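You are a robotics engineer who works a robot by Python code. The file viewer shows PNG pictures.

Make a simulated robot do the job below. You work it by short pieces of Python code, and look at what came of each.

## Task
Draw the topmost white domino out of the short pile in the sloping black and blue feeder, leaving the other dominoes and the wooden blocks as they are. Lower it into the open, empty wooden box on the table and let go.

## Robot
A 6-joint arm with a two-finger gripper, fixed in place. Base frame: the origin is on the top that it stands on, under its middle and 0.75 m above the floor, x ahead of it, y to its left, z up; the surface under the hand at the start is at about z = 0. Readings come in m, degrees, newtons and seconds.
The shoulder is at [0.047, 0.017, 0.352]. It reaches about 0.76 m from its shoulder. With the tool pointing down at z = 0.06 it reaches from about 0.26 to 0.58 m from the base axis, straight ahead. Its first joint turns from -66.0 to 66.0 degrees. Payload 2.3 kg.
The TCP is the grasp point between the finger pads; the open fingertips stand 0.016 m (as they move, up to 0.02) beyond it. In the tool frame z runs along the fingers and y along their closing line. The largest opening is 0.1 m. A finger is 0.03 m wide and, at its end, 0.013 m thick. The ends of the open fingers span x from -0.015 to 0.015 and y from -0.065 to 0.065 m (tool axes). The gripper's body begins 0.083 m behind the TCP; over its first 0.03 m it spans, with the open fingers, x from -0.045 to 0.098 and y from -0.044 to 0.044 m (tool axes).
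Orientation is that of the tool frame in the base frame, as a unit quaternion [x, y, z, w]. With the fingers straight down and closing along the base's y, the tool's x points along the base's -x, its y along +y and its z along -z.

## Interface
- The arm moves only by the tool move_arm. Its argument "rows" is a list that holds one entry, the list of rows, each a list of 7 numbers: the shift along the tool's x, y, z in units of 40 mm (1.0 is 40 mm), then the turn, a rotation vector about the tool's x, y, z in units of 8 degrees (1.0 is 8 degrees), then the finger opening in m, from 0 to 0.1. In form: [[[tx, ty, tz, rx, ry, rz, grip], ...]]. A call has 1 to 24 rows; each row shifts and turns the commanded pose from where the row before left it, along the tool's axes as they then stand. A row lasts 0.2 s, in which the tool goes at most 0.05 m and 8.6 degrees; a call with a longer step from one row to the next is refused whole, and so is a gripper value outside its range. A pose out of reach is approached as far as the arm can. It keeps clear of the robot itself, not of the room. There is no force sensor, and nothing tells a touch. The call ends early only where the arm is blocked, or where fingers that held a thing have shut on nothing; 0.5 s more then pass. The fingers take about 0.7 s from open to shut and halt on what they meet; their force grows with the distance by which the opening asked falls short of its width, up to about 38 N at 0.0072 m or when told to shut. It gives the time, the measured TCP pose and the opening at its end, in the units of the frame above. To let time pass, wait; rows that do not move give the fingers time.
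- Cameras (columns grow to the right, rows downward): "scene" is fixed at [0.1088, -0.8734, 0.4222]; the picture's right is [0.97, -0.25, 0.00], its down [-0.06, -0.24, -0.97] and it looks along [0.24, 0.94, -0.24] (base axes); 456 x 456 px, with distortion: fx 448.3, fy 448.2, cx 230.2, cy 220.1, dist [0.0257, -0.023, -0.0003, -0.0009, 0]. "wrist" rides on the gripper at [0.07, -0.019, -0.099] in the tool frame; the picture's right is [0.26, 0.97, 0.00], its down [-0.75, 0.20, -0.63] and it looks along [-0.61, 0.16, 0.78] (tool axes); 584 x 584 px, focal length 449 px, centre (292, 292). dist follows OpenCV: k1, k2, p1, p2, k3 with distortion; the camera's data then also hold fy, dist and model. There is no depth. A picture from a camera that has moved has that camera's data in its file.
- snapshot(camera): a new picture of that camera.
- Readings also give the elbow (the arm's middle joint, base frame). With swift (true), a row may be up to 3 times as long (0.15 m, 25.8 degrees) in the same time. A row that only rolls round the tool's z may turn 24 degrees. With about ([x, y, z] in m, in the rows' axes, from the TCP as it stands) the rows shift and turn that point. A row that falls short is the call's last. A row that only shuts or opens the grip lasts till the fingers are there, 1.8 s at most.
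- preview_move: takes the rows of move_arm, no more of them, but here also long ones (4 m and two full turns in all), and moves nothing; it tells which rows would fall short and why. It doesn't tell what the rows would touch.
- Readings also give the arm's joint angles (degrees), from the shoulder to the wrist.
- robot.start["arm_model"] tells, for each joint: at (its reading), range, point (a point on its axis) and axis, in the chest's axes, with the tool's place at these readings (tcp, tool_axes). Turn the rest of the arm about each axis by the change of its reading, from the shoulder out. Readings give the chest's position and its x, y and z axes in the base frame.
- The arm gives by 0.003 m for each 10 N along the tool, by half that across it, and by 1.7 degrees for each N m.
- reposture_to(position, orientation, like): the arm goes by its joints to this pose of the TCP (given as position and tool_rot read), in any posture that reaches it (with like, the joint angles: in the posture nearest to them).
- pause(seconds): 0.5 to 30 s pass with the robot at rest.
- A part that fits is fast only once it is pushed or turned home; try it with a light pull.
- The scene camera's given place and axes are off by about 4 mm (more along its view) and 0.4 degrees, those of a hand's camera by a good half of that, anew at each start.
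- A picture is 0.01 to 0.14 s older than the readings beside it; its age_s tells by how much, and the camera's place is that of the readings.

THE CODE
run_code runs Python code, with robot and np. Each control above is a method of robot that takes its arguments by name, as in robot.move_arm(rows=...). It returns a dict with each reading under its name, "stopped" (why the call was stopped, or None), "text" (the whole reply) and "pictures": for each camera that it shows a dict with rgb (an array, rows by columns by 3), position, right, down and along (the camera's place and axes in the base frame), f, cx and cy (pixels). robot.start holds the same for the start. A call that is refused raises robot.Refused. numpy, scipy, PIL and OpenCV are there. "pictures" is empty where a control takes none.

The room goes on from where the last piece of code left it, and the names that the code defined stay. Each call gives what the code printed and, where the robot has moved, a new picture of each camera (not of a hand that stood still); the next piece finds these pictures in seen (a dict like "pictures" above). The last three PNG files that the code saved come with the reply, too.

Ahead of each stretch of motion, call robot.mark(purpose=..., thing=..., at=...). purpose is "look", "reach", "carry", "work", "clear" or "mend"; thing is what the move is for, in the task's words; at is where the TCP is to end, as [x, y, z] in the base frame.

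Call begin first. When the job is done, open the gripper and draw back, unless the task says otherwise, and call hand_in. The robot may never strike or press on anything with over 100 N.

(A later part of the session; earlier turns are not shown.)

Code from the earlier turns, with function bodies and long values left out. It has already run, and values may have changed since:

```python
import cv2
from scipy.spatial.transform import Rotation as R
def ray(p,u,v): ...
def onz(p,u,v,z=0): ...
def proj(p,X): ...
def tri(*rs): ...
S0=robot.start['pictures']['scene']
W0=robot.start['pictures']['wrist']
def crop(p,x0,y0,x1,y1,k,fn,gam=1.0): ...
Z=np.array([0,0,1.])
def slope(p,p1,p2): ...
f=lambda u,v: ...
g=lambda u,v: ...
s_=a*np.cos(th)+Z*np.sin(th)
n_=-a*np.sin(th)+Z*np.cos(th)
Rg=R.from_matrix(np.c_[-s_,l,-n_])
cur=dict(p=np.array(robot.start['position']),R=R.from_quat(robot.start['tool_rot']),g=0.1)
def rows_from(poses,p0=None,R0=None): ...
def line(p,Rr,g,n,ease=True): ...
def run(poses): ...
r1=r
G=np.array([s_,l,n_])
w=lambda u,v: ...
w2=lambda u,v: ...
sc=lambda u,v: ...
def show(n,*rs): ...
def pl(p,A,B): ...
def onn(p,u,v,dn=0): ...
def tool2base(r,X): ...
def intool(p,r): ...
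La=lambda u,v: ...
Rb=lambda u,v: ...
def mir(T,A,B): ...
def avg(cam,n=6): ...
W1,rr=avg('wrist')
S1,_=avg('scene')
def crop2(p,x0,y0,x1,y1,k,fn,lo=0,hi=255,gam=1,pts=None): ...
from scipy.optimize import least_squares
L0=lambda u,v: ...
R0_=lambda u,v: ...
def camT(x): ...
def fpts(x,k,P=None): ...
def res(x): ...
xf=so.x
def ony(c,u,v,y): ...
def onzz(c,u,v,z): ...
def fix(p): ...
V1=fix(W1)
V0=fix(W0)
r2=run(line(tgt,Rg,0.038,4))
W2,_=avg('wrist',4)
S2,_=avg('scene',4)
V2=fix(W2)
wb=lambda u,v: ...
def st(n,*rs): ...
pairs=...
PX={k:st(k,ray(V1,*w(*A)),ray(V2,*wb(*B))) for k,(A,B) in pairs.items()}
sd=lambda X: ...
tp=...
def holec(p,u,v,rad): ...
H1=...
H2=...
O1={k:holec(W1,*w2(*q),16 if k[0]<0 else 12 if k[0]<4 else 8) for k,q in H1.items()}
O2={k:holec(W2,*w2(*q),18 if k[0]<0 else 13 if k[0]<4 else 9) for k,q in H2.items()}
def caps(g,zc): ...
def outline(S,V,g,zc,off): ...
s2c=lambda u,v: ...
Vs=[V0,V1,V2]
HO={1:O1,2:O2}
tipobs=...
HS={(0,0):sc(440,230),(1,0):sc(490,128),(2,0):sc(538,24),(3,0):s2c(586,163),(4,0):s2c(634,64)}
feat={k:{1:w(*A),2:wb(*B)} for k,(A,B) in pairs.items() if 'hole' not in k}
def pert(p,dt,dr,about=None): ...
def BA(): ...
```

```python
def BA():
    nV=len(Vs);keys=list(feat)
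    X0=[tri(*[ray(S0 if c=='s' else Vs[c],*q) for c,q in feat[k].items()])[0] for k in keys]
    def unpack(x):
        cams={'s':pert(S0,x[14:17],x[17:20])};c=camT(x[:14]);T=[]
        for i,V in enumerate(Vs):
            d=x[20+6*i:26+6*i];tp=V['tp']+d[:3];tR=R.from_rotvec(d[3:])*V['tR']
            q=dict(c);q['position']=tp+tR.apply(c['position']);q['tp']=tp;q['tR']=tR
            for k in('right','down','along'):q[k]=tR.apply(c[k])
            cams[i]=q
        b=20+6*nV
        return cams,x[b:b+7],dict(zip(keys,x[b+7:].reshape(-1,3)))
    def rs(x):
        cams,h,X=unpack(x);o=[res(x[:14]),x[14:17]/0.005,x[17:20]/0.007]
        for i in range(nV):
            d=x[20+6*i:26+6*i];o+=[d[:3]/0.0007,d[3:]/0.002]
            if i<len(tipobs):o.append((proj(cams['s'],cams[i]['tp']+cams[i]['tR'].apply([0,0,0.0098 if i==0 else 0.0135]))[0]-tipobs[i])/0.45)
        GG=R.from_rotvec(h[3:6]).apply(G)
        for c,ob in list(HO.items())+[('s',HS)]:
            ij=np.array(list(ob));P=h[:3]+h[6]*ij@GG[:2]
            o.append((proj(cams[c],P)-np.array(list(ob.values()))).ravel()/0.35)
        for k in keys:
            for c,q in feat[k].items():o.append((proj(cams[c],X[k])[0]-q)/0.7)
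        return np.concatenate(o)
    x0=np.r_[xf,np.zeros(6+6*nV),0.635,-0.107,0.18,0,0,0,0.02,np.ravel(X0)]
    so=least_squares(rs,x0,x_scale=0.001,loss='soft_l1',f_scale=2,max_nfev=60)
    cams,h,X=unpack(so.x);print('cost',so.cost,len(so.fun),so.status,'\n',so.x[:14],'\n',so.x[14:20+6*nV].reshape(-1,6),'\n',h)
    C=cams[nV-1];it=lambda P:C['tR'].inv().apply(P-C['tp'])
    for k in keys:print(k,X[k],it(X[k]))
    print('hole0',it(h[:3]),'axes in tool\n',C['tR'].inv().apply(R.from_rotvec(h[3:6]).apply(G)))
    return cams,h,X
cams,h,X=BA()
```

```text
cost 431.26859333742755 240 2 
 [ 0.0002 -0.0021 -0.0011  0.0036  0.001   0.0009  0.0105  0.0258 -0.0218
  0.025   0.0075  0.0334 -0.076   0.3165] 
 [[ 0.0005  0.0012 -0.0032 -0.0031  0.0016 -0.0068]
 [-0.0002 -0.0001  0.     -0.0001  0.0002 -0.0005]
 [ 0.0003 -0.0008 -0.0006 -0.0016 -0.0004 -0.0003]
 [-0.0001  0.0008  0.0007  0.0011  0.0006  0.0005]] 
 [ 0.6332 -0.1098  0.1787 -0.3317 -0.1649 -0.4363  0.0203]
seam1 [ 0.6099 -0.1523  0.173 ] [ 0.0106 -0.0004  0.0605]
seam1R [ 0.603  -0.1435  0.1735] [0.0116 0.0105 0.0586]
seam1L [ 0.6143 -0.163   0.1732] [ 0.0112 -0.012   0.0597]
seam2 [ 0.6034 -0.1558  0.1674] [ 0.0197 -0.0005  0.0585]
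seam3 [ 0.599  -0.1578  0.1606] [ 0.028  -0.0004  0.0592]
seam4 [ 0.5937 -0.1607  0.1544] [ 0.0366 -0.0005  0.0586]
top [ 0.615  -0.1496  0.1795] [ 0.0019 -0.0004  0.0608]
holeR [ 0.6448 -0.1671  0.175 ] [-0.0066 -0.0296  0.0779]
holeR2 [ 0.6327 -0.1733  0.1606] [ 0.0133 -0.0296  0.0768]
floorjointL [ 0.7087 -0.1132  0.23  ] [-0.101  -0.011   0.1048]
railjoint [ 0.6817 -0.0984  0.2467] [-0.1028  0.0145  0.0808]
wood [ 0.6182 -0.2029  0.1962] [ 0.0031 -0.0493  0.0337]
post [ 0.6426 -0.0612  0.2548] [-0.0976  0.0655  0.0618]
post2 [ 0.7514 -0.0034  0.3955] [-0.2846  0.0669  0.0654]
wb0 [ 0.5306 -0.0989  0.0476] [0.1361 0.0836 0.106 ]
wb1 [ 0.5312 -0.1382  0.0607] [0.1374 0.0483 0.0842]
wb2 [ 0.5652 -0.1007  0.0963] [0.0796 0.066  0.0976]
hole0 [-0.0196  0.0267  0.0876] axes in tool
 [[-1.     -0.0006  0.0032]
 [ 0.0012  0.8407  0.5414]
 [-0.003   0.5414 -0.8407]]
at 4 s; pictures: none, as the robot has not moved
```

```python
for k in list(O1):
    if k[1]==1:
        if k in O2: feat['B%d'%k[0]]={1:O1[k],2:O2[k]}
HO={1:{k:v for k,v in O1.items() if k[1]==0},2:{k:v for k,v in O2.items() if k[1]==0}}
cams,h,X=BA()
```

```text
cost 23.699715768560388 238 2 
 [ 0.0002 -0.0021 -0.001   0.0037  0.001   0.0009  0.0105  0.0258 -0.0216
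  0.025   0.0076  0.0334 -0.0759  0.3165] 
 [[ 0.0007  0.0013 -0.0032 -0.0029  0.0017 -0.0067]
 [-0.0002 -0.0001  0.     -0.0001  0.0002 -0.0005]
 [ 0.0003 -0.0009 -0.0006 -0.0013  0.0002  0.0003]
 [-0.0001  0.0009  0.0007  0.0007  0.     -0.0001]] 
 [ 0.6327 -0.1102  0.1788  0.1582  0.088   0.2164  0.0203]
seam1 [ 0.6097 -0.1524  0.173 ] [ 0.0107 -0.0005  0.0604]
seam1R [ 0.6029 -0.1435  0.1735] [0.0116 0.0105 0.0585]
seam1L [ 0.6141 -0.1631  0.1732] [ 0.0113 -0.012   0.0595]
seam2 [ 0.6032 -0.1559  0.1674] [ 0.0198 -0.0006  0.0584]
seam3 [ 0.5988 -0.1579  0.1606] [ 0.0281 -0.0004  0.059 ]
seam4 [ 0.5936 -0.1608  0.1544] [ 0.0367 -0.0005  0.0584]
top [ 0.6149 -0.1496  0.1795] [ 0.002  -0.0004  0.0607]
holeR [ 0.6445 -0.1672  0.1751] [-0.0064 -0.0296  0.0776]
holeR2 [ 0.6323 -0.1735  0.1607] [ 0.0135 -0.0295  0.0764]
floorjointL [ 0.7083 -0.1134  0.2299] [-0.1007 -0.011   0.1045]
railjoint [ 0.6815 -0.0985  0.2466] [-0.1026  0.0145  0.0807]
wood [ 0.6181 -0.2029  0.1962] [ 0.0032 -0.0493  0.0336]
post [ 0.6426 -0.0612  0.2547] [-0.0976  0.0654  0.0619]
post2 [ 0.7513 -0.0034  0.3954] [-0.2845  0.0669  0.0655]
wb0 [ 0.5306 -0.0988  0.0476] [0.1361 0.0837 0.1058]
wb1 [ 0.5311 -0.1381  0.0607] [0.1374 0.0484 0.0841]
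wb2 [ 0.5652 -0.1006  0.0963] [0.0796 0.0661 0.0974]
B-2 [ 0.617  -0.0956  0.138 ] [0.0166 0.0468 0.1076]
B-1 [ 0.6287 -0.0896  0.1533] [-0.0036  0.0468  0.1078]
B1 [ 0.6517 -0.0779  0.1841] [-0.0438  0.0466  0.1077]
B4 [ 0.6865 -0.0598  0.2301] [-0.1043  0.0467  0.1082]
B5 [ 0.6981 -0.054   0.2455] [-0.1244  0.0466  0.1081]
B6 [ 0.7098 -0.048   0.2609] [-0.1446  0.0465  0.1083]
B8 [ 0.7329 -0.036   0.2916] [-0.1849  0.0466  0.1084]
hole0 [-0.0193  0.0266  0.087 ] axes in tool
 [[-1.     -0.0012  0.0048]
 [-0.0025  0.9602 -0.2794]
 [-0.0043 -0.2794 -0.9602]]
at 4 s; pictures: none, as the robot has not moved
```

```python
C=cams[2];it=lambda P:C['tR'].inv().apply(P-C['tp'])
def sline(*rs):
    A=[];b=[]
    for o,d in rs:
        nn=np.cross(d,s_);nn/=np.linalg.norm(nn);A.append(nn);b.append(nn@o)
    A.append(s_);b.append(s_@C['tp']);return it(np.linalg.lstsq(np.array(A),np.array(b),rcond=None)[0])
br=sline(ray(C,*w2(470,590)),ray(cams['s'],*s2c(672,420)));print('blue rail inner edge',br)
if br[2]>0.076:
    tgt=cur['p']+cur['R'].apply([-0.0013,-0.0005,0.0532])
    robot.mark(purpose='reach',thing='topmost white domino',at=[float(x) for x in tgt])
    r3=run(line(tgt,Rg,0.034,5))
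    W3,_=avg('wrist',3);S3,_=avg('scene',3);V3=fix(W3)
    crop(W3,190,120,430,320,5,'a.png',0.7);crop(S3,350,200,430,280,12,'c.png',0.7)
```

```text
blue rail inner edge [-0.0001 -0.0116  0.0778]
time: 5.6
position: [0.6106, -0.1511, 0.1879]
tool_rot: [-0.212, 0.881, 0.098, 0.411]
gripper_width: 0.036
joint angles: [25.9, 61.2, 0.0, 72.1, 76.1, 39.0, -112.8]
elbow: [0.2897, -0.143, 0.4709]
joints allow a turn about the tool's z of: [280.0, -60.0]
chest position: [0.0005, 0.0001, 0.3525]
chest axes: [[1.0, 0.0, 0.0], [0.0, 1.0, 0.0], [0.0, 0.0, 1.0]]
stopped None err [-0.0018  0.0008  0.0008] [ 0.1214  0.0024 -0.0169]
at 6 s; pictures: scene, wrist, a.png, c.png
```

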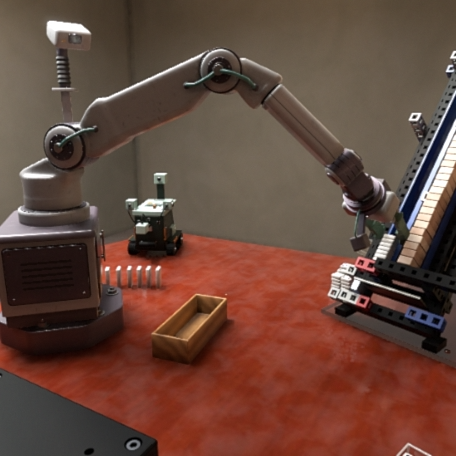

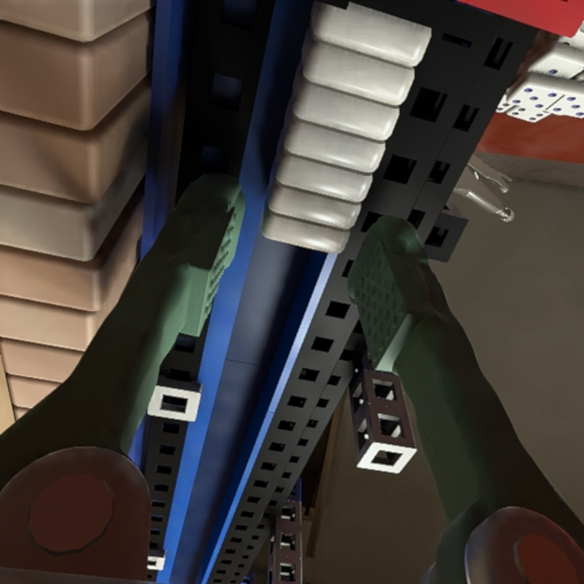

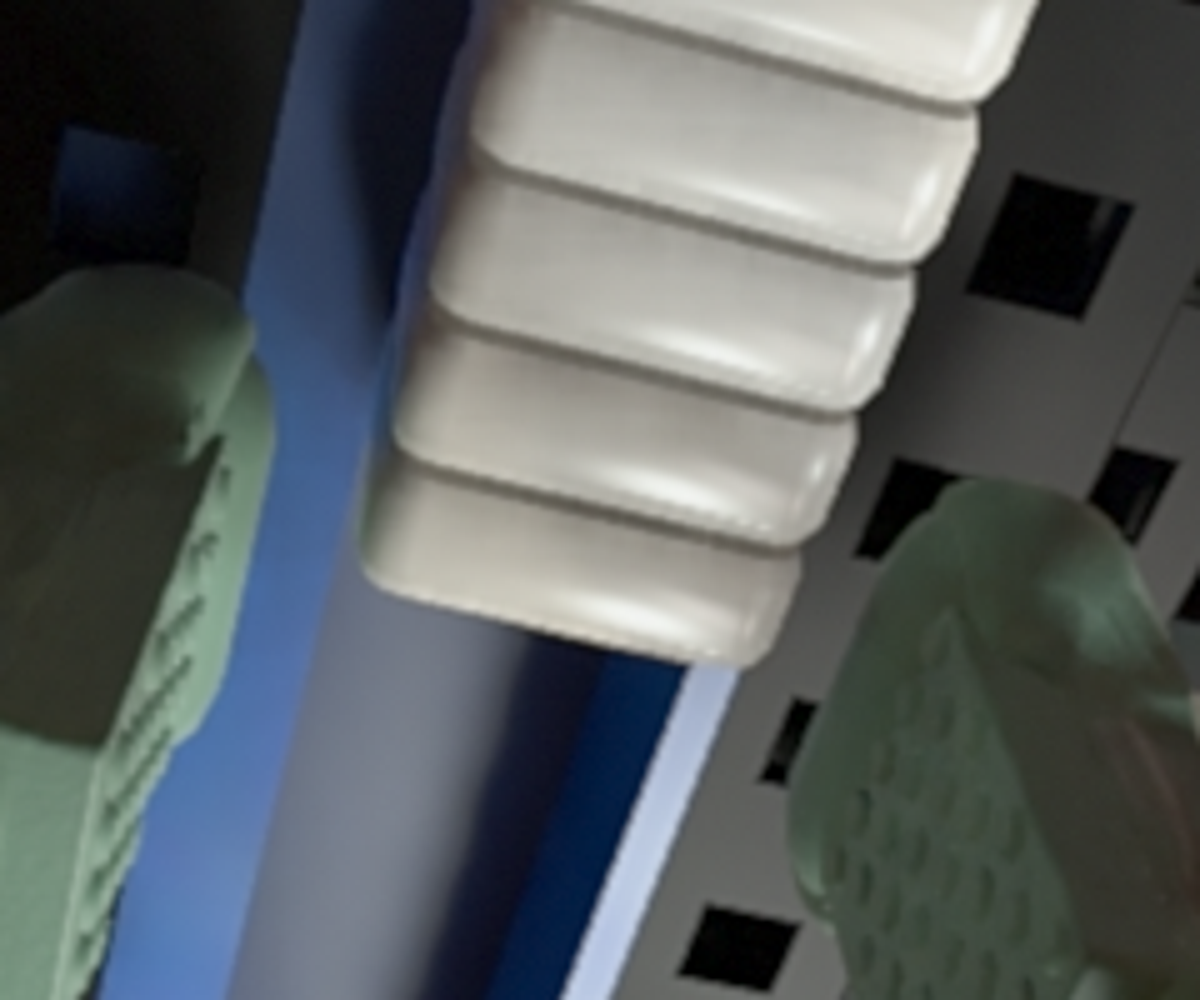

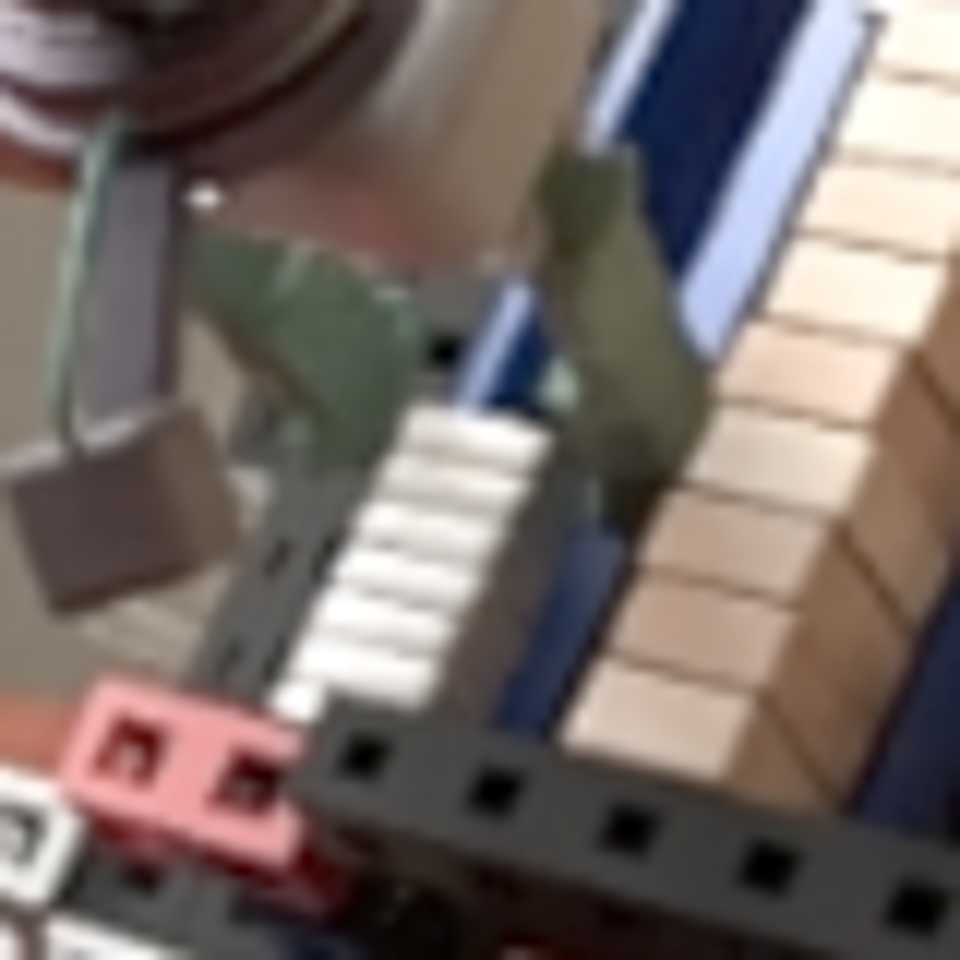

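```python
wc=lambda u,v:(190+u/5-.5,120+v/5-.5)
print(V3['tp'],cur['p'])
sax=R.from_rotvec(h[3:6]).apply(G)[0]
O3={}
for i in (-4,-3,1,2,3,4,5,6,7,8,10):
    q=proj(V3,h[:3]+h[6]*i*sax)[0]
    O3[(i,0)]=holec(W3,*q,22 if i<0 else 16 if i<4 else 12);print(i,q,np.array(O3[(i,0)])-q)
Vs.append(V3);HO[3]={k:v for k,v in O3.items() if k[0]!=-4}
for k,q in dict(seam1=(603,510),seam1R=(795,550),seam1L=(400,447),seam2=(652,372),seam3=(700,223),seam4=(752,57),top=(562,636)).items():feat[k][3]=wc(*q)
feat['post'][3]=(386.5,457)
cams,h,X=BA()
C=cams[3]
for q in [(358,530),(400,447),(603,510),(800,570),(562,636),(652,372),(700,223)]:
    o,d=ray(C,*wc(*q));o=it(o);d=C['tR'].inv().apply(d);print(q,o+d*(it(X['seam1'])[2]-o[2])/d[2])
```

```text
[ 0.6105 -0.1512  0.1874] [ 0.6124 -0.1519  0.1871]
Traceback (most recent call last):
  File "code20", line 7, in <module>
    O3[(i,0)]=holec(W3,*q,22 if i<0 else 16 if i<4 else 12);print(i,q,np.array(O3[(i,0)])-q)
              ~~~~~^^^^^^^^^^^^^^^^^^^^^^^^^^^^^^^^^^^^^^^^
  File "code15", line 4, in holec
    im=cv2.resize(im,None,fx=8,fy=8,interpolation=cv2.INTER_LINEAR)
cv2.error: OpenCV(4.12.0) /io/opencv/modules/imgproc/src/resize.cpp:4208: error: (-215:Assertion failed) !ssize.empty() in function 'resize'
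at 6 s; pictures: none, as the robot has not moved
```

```python
for i in (-3,-2,1,2,3,4,5,6,7,8,10):
    q=proj(V3,h[:3]+h[6]*i*sax)[0]
    O3[(i,0)]=holec(W3,*q,20 if i<0 else 15 if i<4 else 11);print(i,q,np.array(O3[(i,0)])-q)
O3[(-2,0)]=wc(1050,247);O3[(1,0)]=wc(741,947);O3.pop((-3,0))
Vs.append(V3);HO[3]=O3
for k,q in dict(seam1=(603,510),seam1R=(795,550),seam1L=(400,447),seam2=(652,372),seam3=(700,223),seam4=(752,57),top=(562,636)).items():feat[k][3]=wc(*q)
feat['post'][3]=(386.5,457)
cams,h,X=BA()
C=cams[3]
for q in [(358,530),(400,447),(603,510),(800,570),(562,636),(652,372),(700,223)]:
    o,d=ray(C,*wc(*q));o=it(o);d=C['tR'].inv().apply(d);print(q,o+d*(it(X['seam1'])[2]-o[2])/d[2])
```

```text
-3 [427.2142  99.7338] [0.7413 4.4014]
-2 [398.4484 165.2876] [0.4162 3.726 ]
1 [336.3209 306.869 ] [0.8422 2.4557]
2 [321.0323 341.7099] [0.806  2.2522]
3 [307.6217 372.2711] [0.8895 2.0857]
4 [295.7631 399.2955] [0.7188 1.8353]
5 [285.2018 423.3634] [0.7622 1.6817]
6 [275.7359 444.935 ] [0.8298 1.5845]
7 [267.2035 464.3793] [0.7333 1.4317]
8 [259.473  481.9963] [0.7321 1.3567]
10 [246.0041 512.6903] [0.8594 1.1603]
cost 32.749999532620535 280 4 
 [ 0.0001 -0.0021 -0.0007  0.0035  0.0009  0.0009  0.0105  0.0258 -0.0215
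  0.025   0.0078  0.0333 -0.0756  0.3165] 
 [[ 0.0015  0.0021 -0.0029 -0.0031  0.0022 -0.0061]
 [-0.0002 -0.0001 -0.     -0.      0.0003 -0.0005]
 [ 0.0001 -0.0007 -0.0005 -0.0011  0.0003  0.0001]
 [-0.0004  0.001   0.001   0.001   0.0002 -0.0002]
 [ 0.0004 -0.0001 -0.0003 -0.0001 -0.0004  0.0004]] 
 [ 0.632  -0.1105  0.1792 -0.1023 -0.0453 -0.1307  0.0203]
seam1 [ 0.6084 -0.153   0.1738] [ 0.0122 -0.0003  0.0062]
seam1R [ 0.6031 -0.1433  0.1736] [0.0125 0.0107 0.0062]
seam1L [ 0.6151 -0.1622  0.1728] [ 0.0118 -0.0116  0.0082]
seam2 [ 0.6032 -0.1556  0.1675] [ 0.0207 -0.0002  0.0058]
seam3 [ 0.5983 -0.1581  0.1611] [ 0.0292 -0.0003  0.0057]
seam4 [ 0.5935 -0.1607  0.1547] [ 0.0376 -0.0004  0.0057]
top [ 0.6134 -0.1503  0.1802] [ 0.0036 -0.0002  0.0065]
holeR [ 0.6439 -0.1673  0.1755] [-0.0052 -0.0292  0.0243]
holeR2 [ 0.6317 -0.1735  0.1611] [ 0.0145 -0.0292  0.0232]
floorjointL [ 0.7074 -0.1137  0.2301] [-0.0992 -0.0106  0.0512]
railjoint [ 0.6808 -0.0988  0.2467] [-0.101   0.0148  0.0275]
wood [ 0.6176 -0.2028  0.1964] [ 0.0042 -0.0489 -0.0194]
post [ 0.642  -0.0608  0.2547] [-0.0961  0.0663  0.0092]
post2 [ 0.7505 -0.0039  0.3951] [-0.2824  0.0672  0.0125]
wb0 [ 0.5304 -0.0984  0.0478] [0.1372 0.084  0.0532]
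wb1 [ 0.5309 -0.1377  0.0609] [0.1384 0.0487 0.0315]
wb2 [ 0.5649 -0.1002  0.0964] [0.0808 0.0665 0.0448]
B-2 [ 0.6164 -0.0959  0.1385] [0.0178 0.0469 0.0543]
B-1 [ 0.6281 -0.0899  0.1538] [-0.0023  0.0468  0.0545]
B1 [ 0.651  -0.0783  0.1845] [-0.0424  0.0467  0.0544]
B4 [ 0.6857 -0.0603  0.2303] [-0.1026  0.0468  0.0548]
B5 [ 0.6972 -0.0545  0.2457] [-0.1227  0.0467  0.0547]
B6 [ 0.7088 -0.0485  0.261 ] [-0.1428  0.0467  0.0549]
B8 [ 0.7318 -0.0366  0.2916] [-0.1829  0.0468  0.055 ]
hole0 [-0.018   0.0267  0.0337] axes in tool
 [[-1.     -0.0002  0.005 ]
 [ 0.0007  0.9853  0.1707]
 [-0.005   0.1707 -0.9853]]
(358, 530) [ 0.0075 -0.0128  0.0062]
(400, 447) [ 0.013  -0.0117  0.0062]
(603, 510) [ 0.0121 -0.0002  0.0062]
(800, 570) [0.0113 0.0113 0.0062]
(562, 636) [ 0.0037 -0.0002  0.0062]
(652, 372) [ 0.0206 -0.0001  0.0062]
(700, 223) [ 0.029  -0.0002  0.0062]
at 6 s; pictures: none, as the robot has not moved
```

```python
tgt=cur['p']+0.0005*s_
robot.mark(purpose='reach',thing='topmost white domino',at=[float(x) for x in tgt])
r4=run([(tgt,Rg,0.028),(tgt,Rg,0.0195)])
W4,_=avg('wrist',3);S4,_=avg('scene',3)
crop(W4,190,120,430,320,5,'a.png',0.7);crop(S4,350,200,430,280,12,'c.png',0.7)
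```

```text
time: 6.9
position: [0.612, -0.1521, 0.1873]
tool_rot: [-0.213, 0.881, 0.098, 0.41]
gripper_width: 0.0246
joint angles: [25.8, 61.4, 0.0, 71.6, 75.8, 39.0, -112.5]
elbow: [0.2914, -0.1406, 0.4711]
joints allow a turn about the tool's z of: [280.0, -60.0]
chest position: [0.0005, 0.0001, 0.3525]
chest axes: [[1.0, 0.0, 0.0], [0.0, 1.0, 0.0], [0.0, 0.0, 1.0]]
stopped None err [-0.0007 -0.0004 -0.0002] [ 0.05    0.1147 -0.1066]
at 7 s; pictures: scene, wrist, a.png, c.png
```

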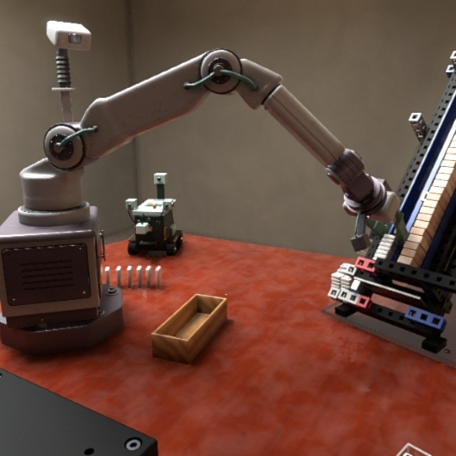

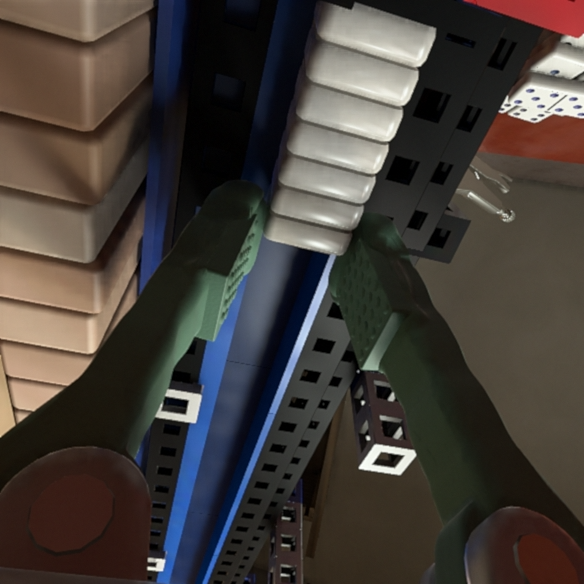

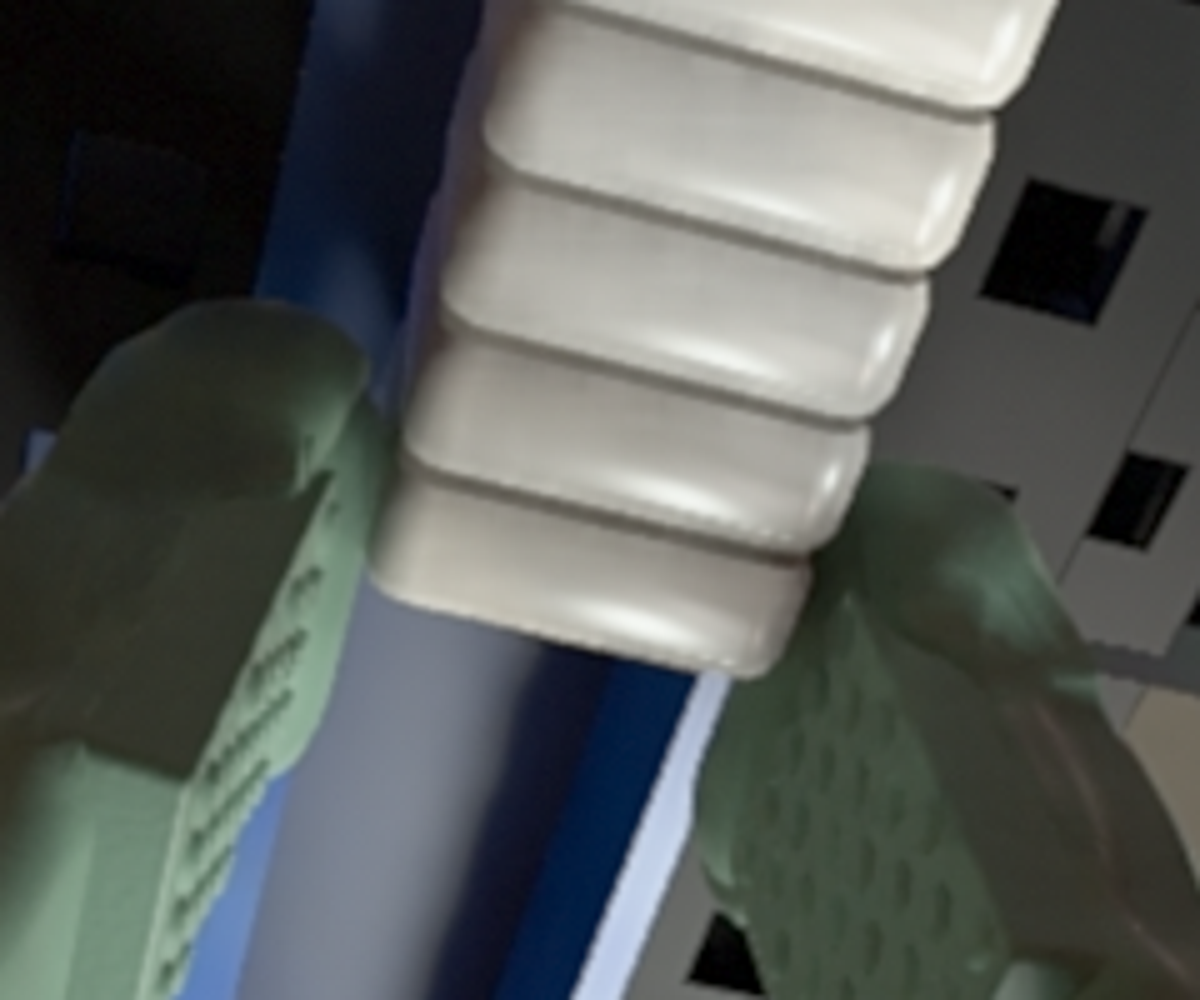

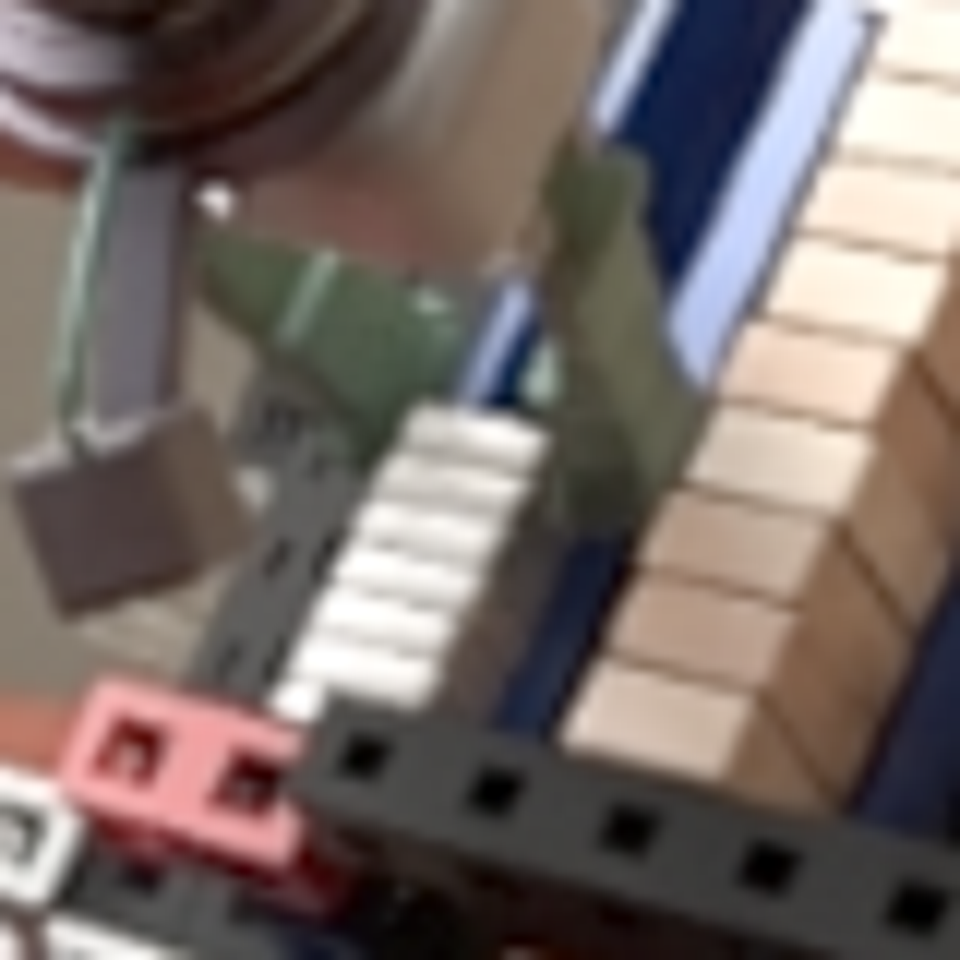

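```python
pg=cur['p'].copy()
tgt=pg+0.013*n_+0.002*s_
robot.mark(purpose='work',thing='topmost white domino',at=[float(x) for x in tgt])
r5=run([(pg+0.003*n_+0.001*s_,Rg,0.0195),(pg+0.008*n_+0.0017*s_,Rg,0.0195),(tgt,Rg,0.0195)])
W5,_=avg('wrist',3);S5,_=avg('scene',3)
crop(W5,190,120,430,320,5,'a.png',0.7);crop(S5,350,200,430,280,12,'c.png',0.7);crop(S5,140,280,240,375,10,'b.png',0.7)
```

```text
time: 7.9
position: [0.6043, -0.1556, 0.1982]
tool_rot: [-0.213, 0.881, 0.098, 0.411]
gripper_width: 0.0246
joint angles: [26.5, 59.1, 0.0, 74.0, 75.6, 39.5, -112.8]
elbow: [0.2836, -0.1411, 0.4838]
joints allow a turn about the tool's z of: [280.0, -60.0]
chest position: [0.0005, 0.0001, 0.3525]
chest axes: [[1.0, 0.0, 0.0], [0.0, 1.0, 0.0], [0.0, 0.0, 1.0]]
stopped None err [-0.0007  0.0001  0.0008] [ 0.0743  0.0137 -0.1179]
at 8 s; pictures: scene, wrist, a.png, c.png, b.png
```

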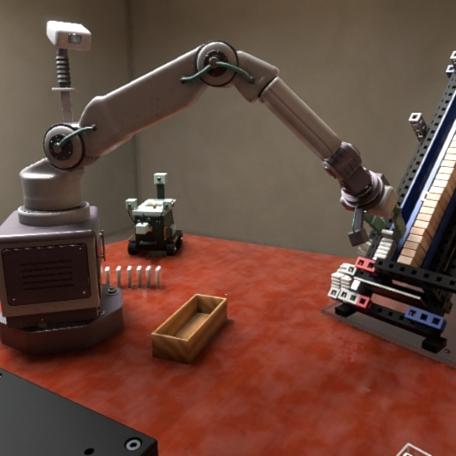

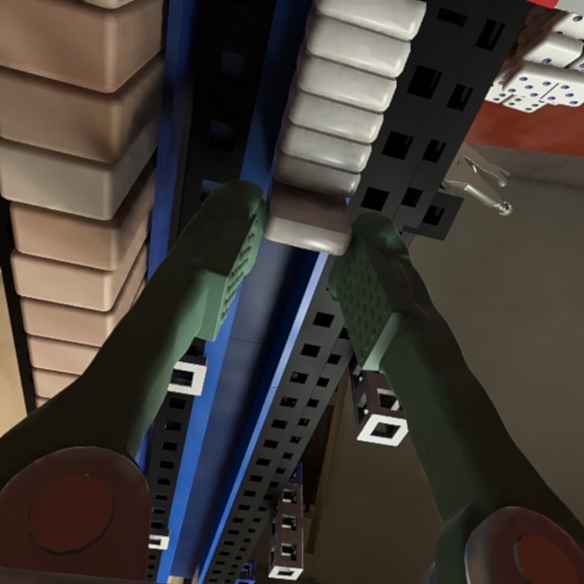

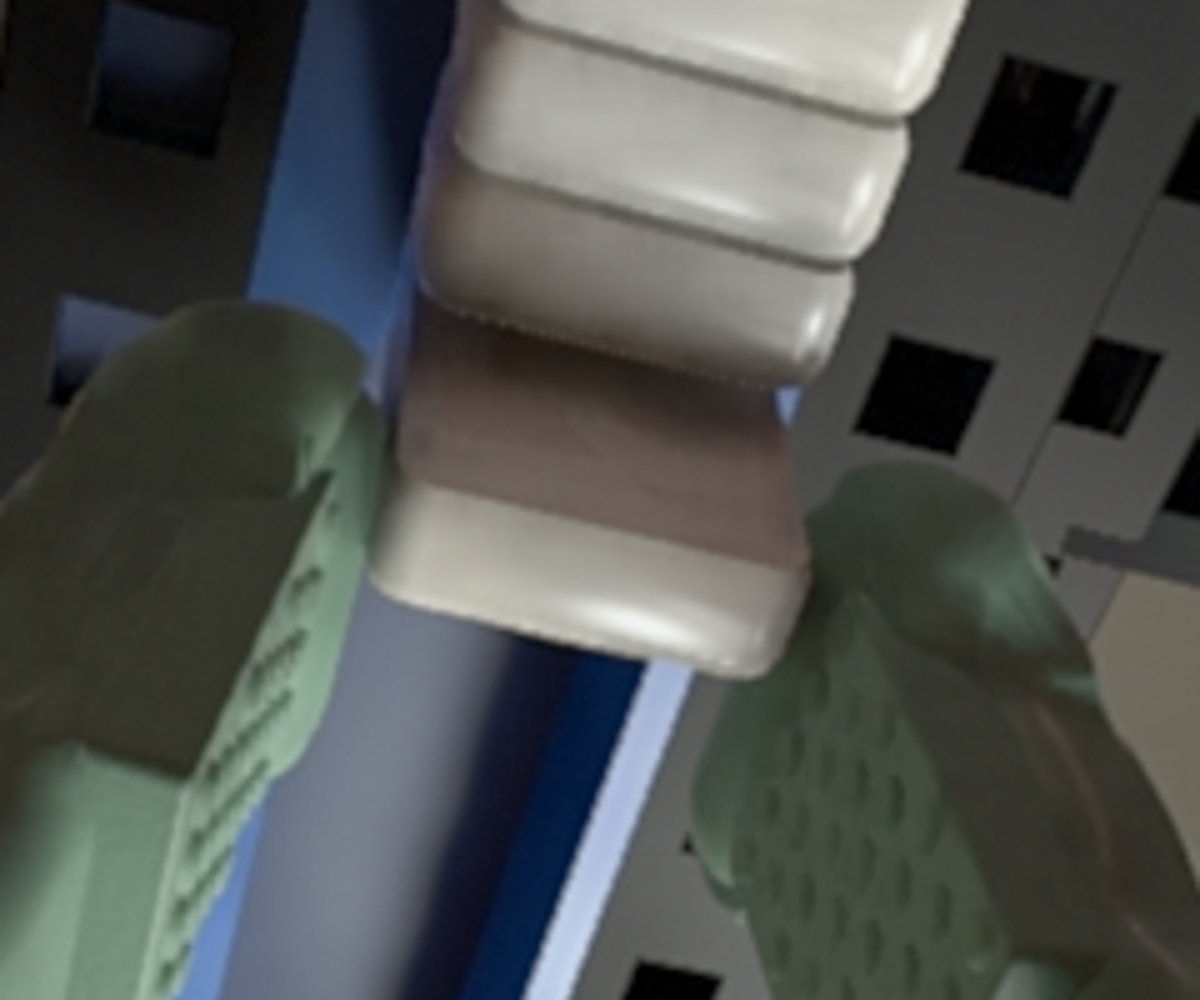

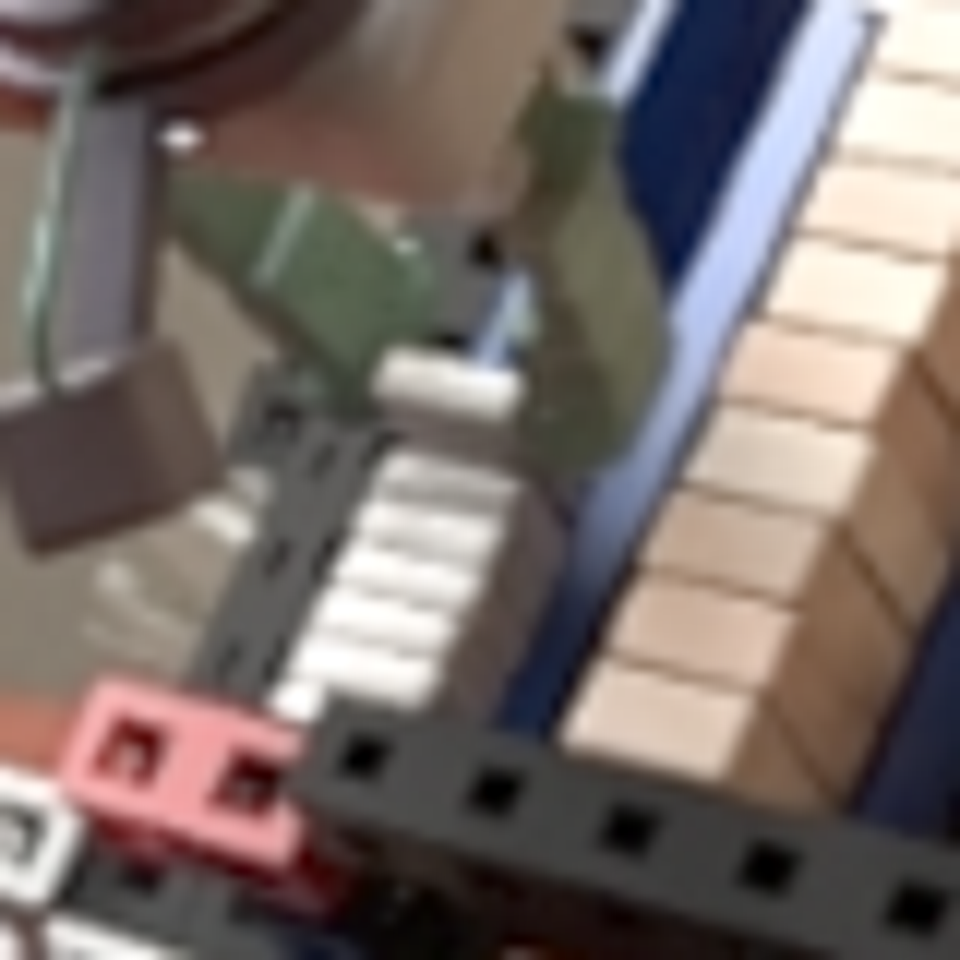

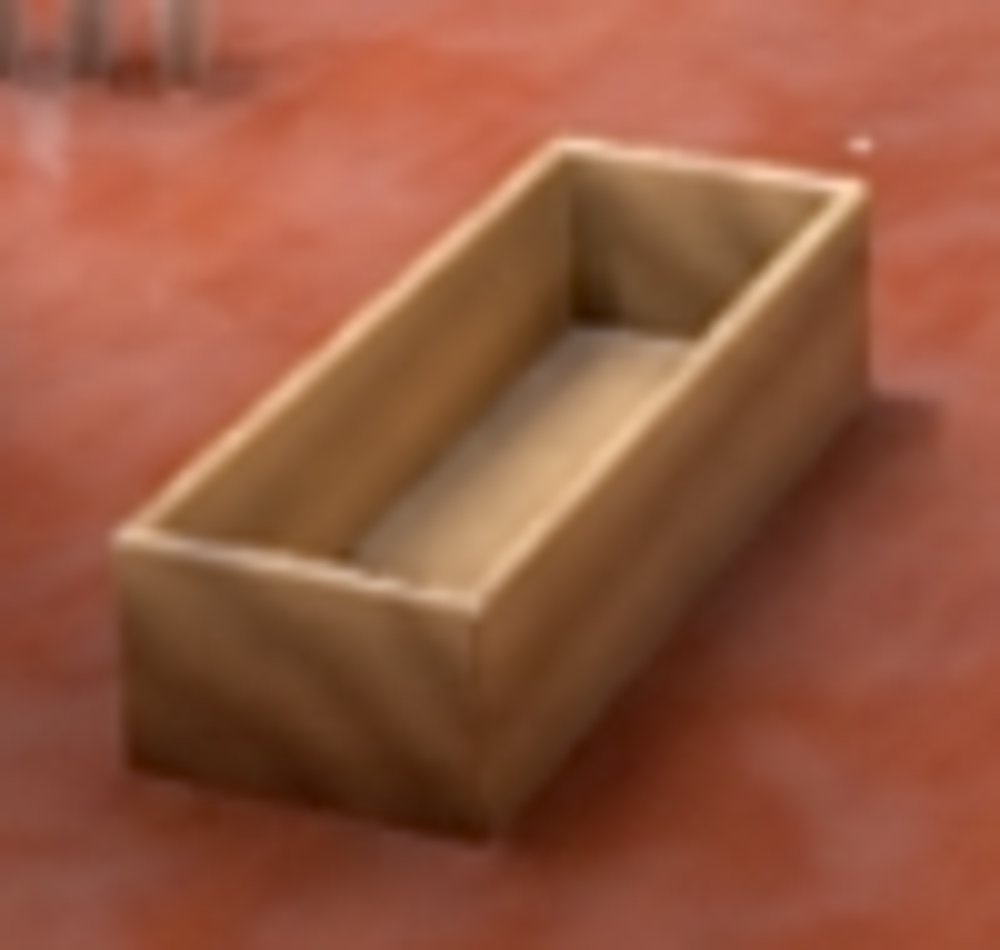

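```python
SC=cams['s'];bx=lambda u,v:(140+u/10-.5,280+v/10-.5)
ob=np.array([bx(*q) for q in [(110,540),(478,612),(870,184),(557,138),(126,768),(488,842),(872,398)]])
def boxp(x):
    cx,cy,an,L,Wd,H=x;u=np.array([np.cos(an),np.sin(an),0]);v=np.array([-np.sin(an),np.cos(an),0]);c=np.array([cx,cy,0])
    return np.array([c+i*L/2*u+j*Wd/2*v+k*H*Z for i,j,k in[(-1,1,1),(-1,-1,1),(1,-1,1),(1,1,1),(-1,1,0),(-1,-1,0),(1,-1,0)]])
so=least_squares(lambda x:(proj(SC,boxp(x))-ob).ravel(),[0.23,-0.1,0.95,0.18,0.07,0.045]);B=so.x;print(B,np.degrees(B[2]),so.fun.round(1));print(boxp(B))
def Rtool(yawd,tilt):
    y=np.radians(yawd);t=np.radians(tilt);aa=np.array([np.cos(y),np.sin(y),0]);ll=np.cross(Z,aa)
    zz=aa*np.sin(t)-Z*np.cos(t);return R.from_matrix(np.c_[np.cross(ll,zz),ll,zz])
bu=np.array([np.cos(B[2]),np.sin(B[2]),0]);bc=np.array([B[0],B[1],0]);by=np.degrees(B[2])
out=pg+0.075*n_+0.005*s_
for yw,tl,du in[(by,0,0.02),(by,0,0.04),(by,20,0.02),(by,30,0.01),(by,40,0.01),(by,30,0.03),(by-90,0,0.03)]:
    Rr=Rtool(yw,tl);p=bc+du*bu+0.055*Z
    print(yw,tl,p,robot.preview_move(rows=[rows_from([(out,Rg,.0195),(p+0.08*Z,Rr,.0195),(p,Rr,.0195)])])['text'])
```

```text
[ 0.2337 -0.1155  0.951   0.1767  0.0692  0.0441] 54.485666436878105 [ 0.3 -0.4  0.2 -0.3  0.   0.6  0.   0.2 -0.2  0.1 -0.2  0.6 -0.1 -0.7]
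[[ 0.1542 -0.1673  0.0441]
 [ 0.2105 -0.2075  0.0441]
 [ 0.3132 -0.0637  0.0441]
 [ 0.2568 -0.0235  0.0441]
 [ 0.1542 -0.1673  0.    ]
 [ 0.2105 -0.2075  0.    ]
 [ 0.3132 -0.0637  0.    ]]
54.485666436878105 0 [ 0.2453 -0.0992  0.055 ] every row is in reach
54.485666436878105 0 [ 0.2569 -0.0829  0.055 ] every row is in reach
54.485666436878105 20 [ 0.2453 -0.0992  0.055 ] would fall short: row 2, 3 (row 2: joint 6 at its end (1 is at the shoulder); short by 0.026 m and 3.0 degrees; another posture of the arm reaches the last pose)
54.485666436878105 30 [ 0.2395 -0.1074  0.055 ] would fall short: row 2, 3 (row 2: joint 6 at its end (1 is at the shoulder); short by 0.052 m and 5.0 degrees; another posture of the arm reaches the last pose)
54.485666436878105 40 [ 0.2395 -0.1074  0.055 ] would fall short: row 2, 3 (row 2: joint 6 at its end (1 is at the shoulder); short by 0.076 m and 6.0 degrees; another posture of the arm reaches the last pose)
54.485666436878105 30 [ 0.2511 -0.0911  0.055 ] would fall short: row 2, 3 (row 2: joint 6 at its end (1 is at the shoulder); short by 0.051 m and 5.0 degrees; another posture of the arm reaches the last pose)
-35.514333563121895 0 [ 0.2511 -0.0911  0.055 ] every row is in reach
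at 8 s; pictures: scene, wrist
```

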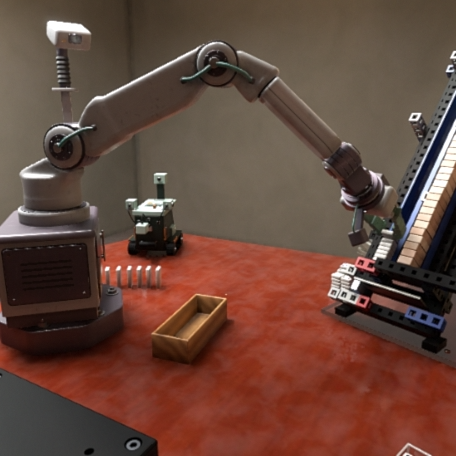

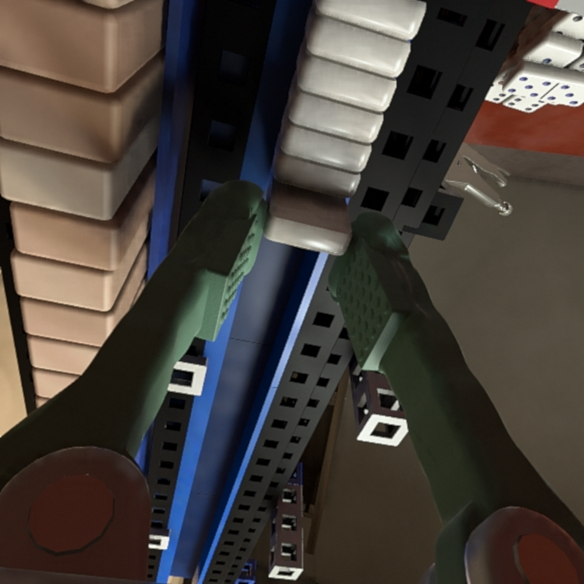

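```python
Rp=Rtool(by-90,-28);aa=np.cross(bu,Z)
Q=bc+0.005*bu-0.019*aa+0.006*Z
pf=Q-Rp.apply([0.004,0,0.054]);pp=pf+0.062*Z;print(pf,pp)
gq=0.0195
ps=[(pg+d*n_+e*s_,Rg,gq) for d,e in[(0.021,0.0028),(0.034,0.0036),(0.050,0.0045),(0.068,0.005)]]
b0=ps[-1][0];b1=b0+0.09*n_;b2=pp+0.09*Z+np.array([0.03,0,0]);b3=pp
rv=(Rg.inv()*Rp).as_rotvec();N=16
wr=np.array([.25,.6]+[1]*(N-4)+[.6,.25]);wr=np.cumsum(wr)/wr.sum()
wt=np.array([1]*(N-2)+[.8,.4]);wt=np.cumsum(wt)/wt.sum()
for t,u in zip(wt,wr):
    ps.append(((1-t)**3*b0+3*t*(1-t)**2*b1+3*t*t*(1-t)*b2+t**3*b3,Rg*R.from_rotvec(rv*u),gq))
rw=np.array(rows_from(ps));print(np.linalg.norm(rw[:,:3],axis=1)*40,np.linalg.norm(rw[:,3:6],axis=1)*8)
print('domino far end before pile face',[round(float((p+Rr.apply([0.008,0,0.056])-X['seam1'])@n_),3) for p,Rr,_ in ps])
pv=robot.preview_move(rows=[rows_from(ps+[(pf,Rp,gq)])])['text'];print(pv)
if 'every row' in pv:
    robot.mark(purpose='carry',thing='topmost white domino',at=[float(x) for x in pp])
    r6=run(ps)
    W6,_=avg('wrist',3);S6,_=avg('scene',3);V6=fix(W6)
    crop(W6,0,0,584,584,2,'a.png',0.7);crop(S6,140,240,260,375,8,'b.png',0.7);crop(S6,350,200,430,280,12,'c.png',0.7)
```

```text
[ 0.2446 -0.1172  0.0518] [ 0.2446 -0.1172  0.1138]
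[ 8.0399 13.0246 16.0253 18.0069 17.7781 19.1239 21.4099 23.911  26.2122
 28.0945 29.4428 30.1975 30.3313 29.8403 28.7421 27.0818 24.9485 22.5112
 16.2608  7.629 ] [0.     0.     0.     0.     1.7662 4.239  7.065  7.065  7.065  7.065
 7.065  7.065  7.065  7.065  7.065  7.065  7.065  7.065  4.239  1.7662]
domino far end before pile face [-0.03, -0.017, -0.001, 0.017, 0.035, 0.053, 0.07, 0.087, 0.103, 0.118, 0.132, 0.145, 0.156, 0.166, 0.173, 0.179, 0.182, 0.183, 0.181, 0.179]
every row is in reach
time: 12.4
position: [0.2433, -0.1158, 0.1154]
tool_rot: [0.295, 0.925, 0.076, -0.229]
gripper_width: 0.0183
joint angles: [28.3, 47.5, 0.0, 118.8, 5.3, 41.5, 2.2]
elbow: [0.2533, -0.1405, 0.5363]
joints allow a turn about the tool's z of: [170.0, -170.0]
chest position: [0.0005, 0.0001, 0.3525]
chest axes: [[1.0, 0.0, 0.0], [0.0, 1.0, 0.0], [0.0, 0.0, 1.0]]
stopped None err [-0.0013  0.0014  0.0016] [-0.2498 -0.0894 -0.1997]
at 12 s; pictures: scene, wrist, a.png, b.png, c.png
```

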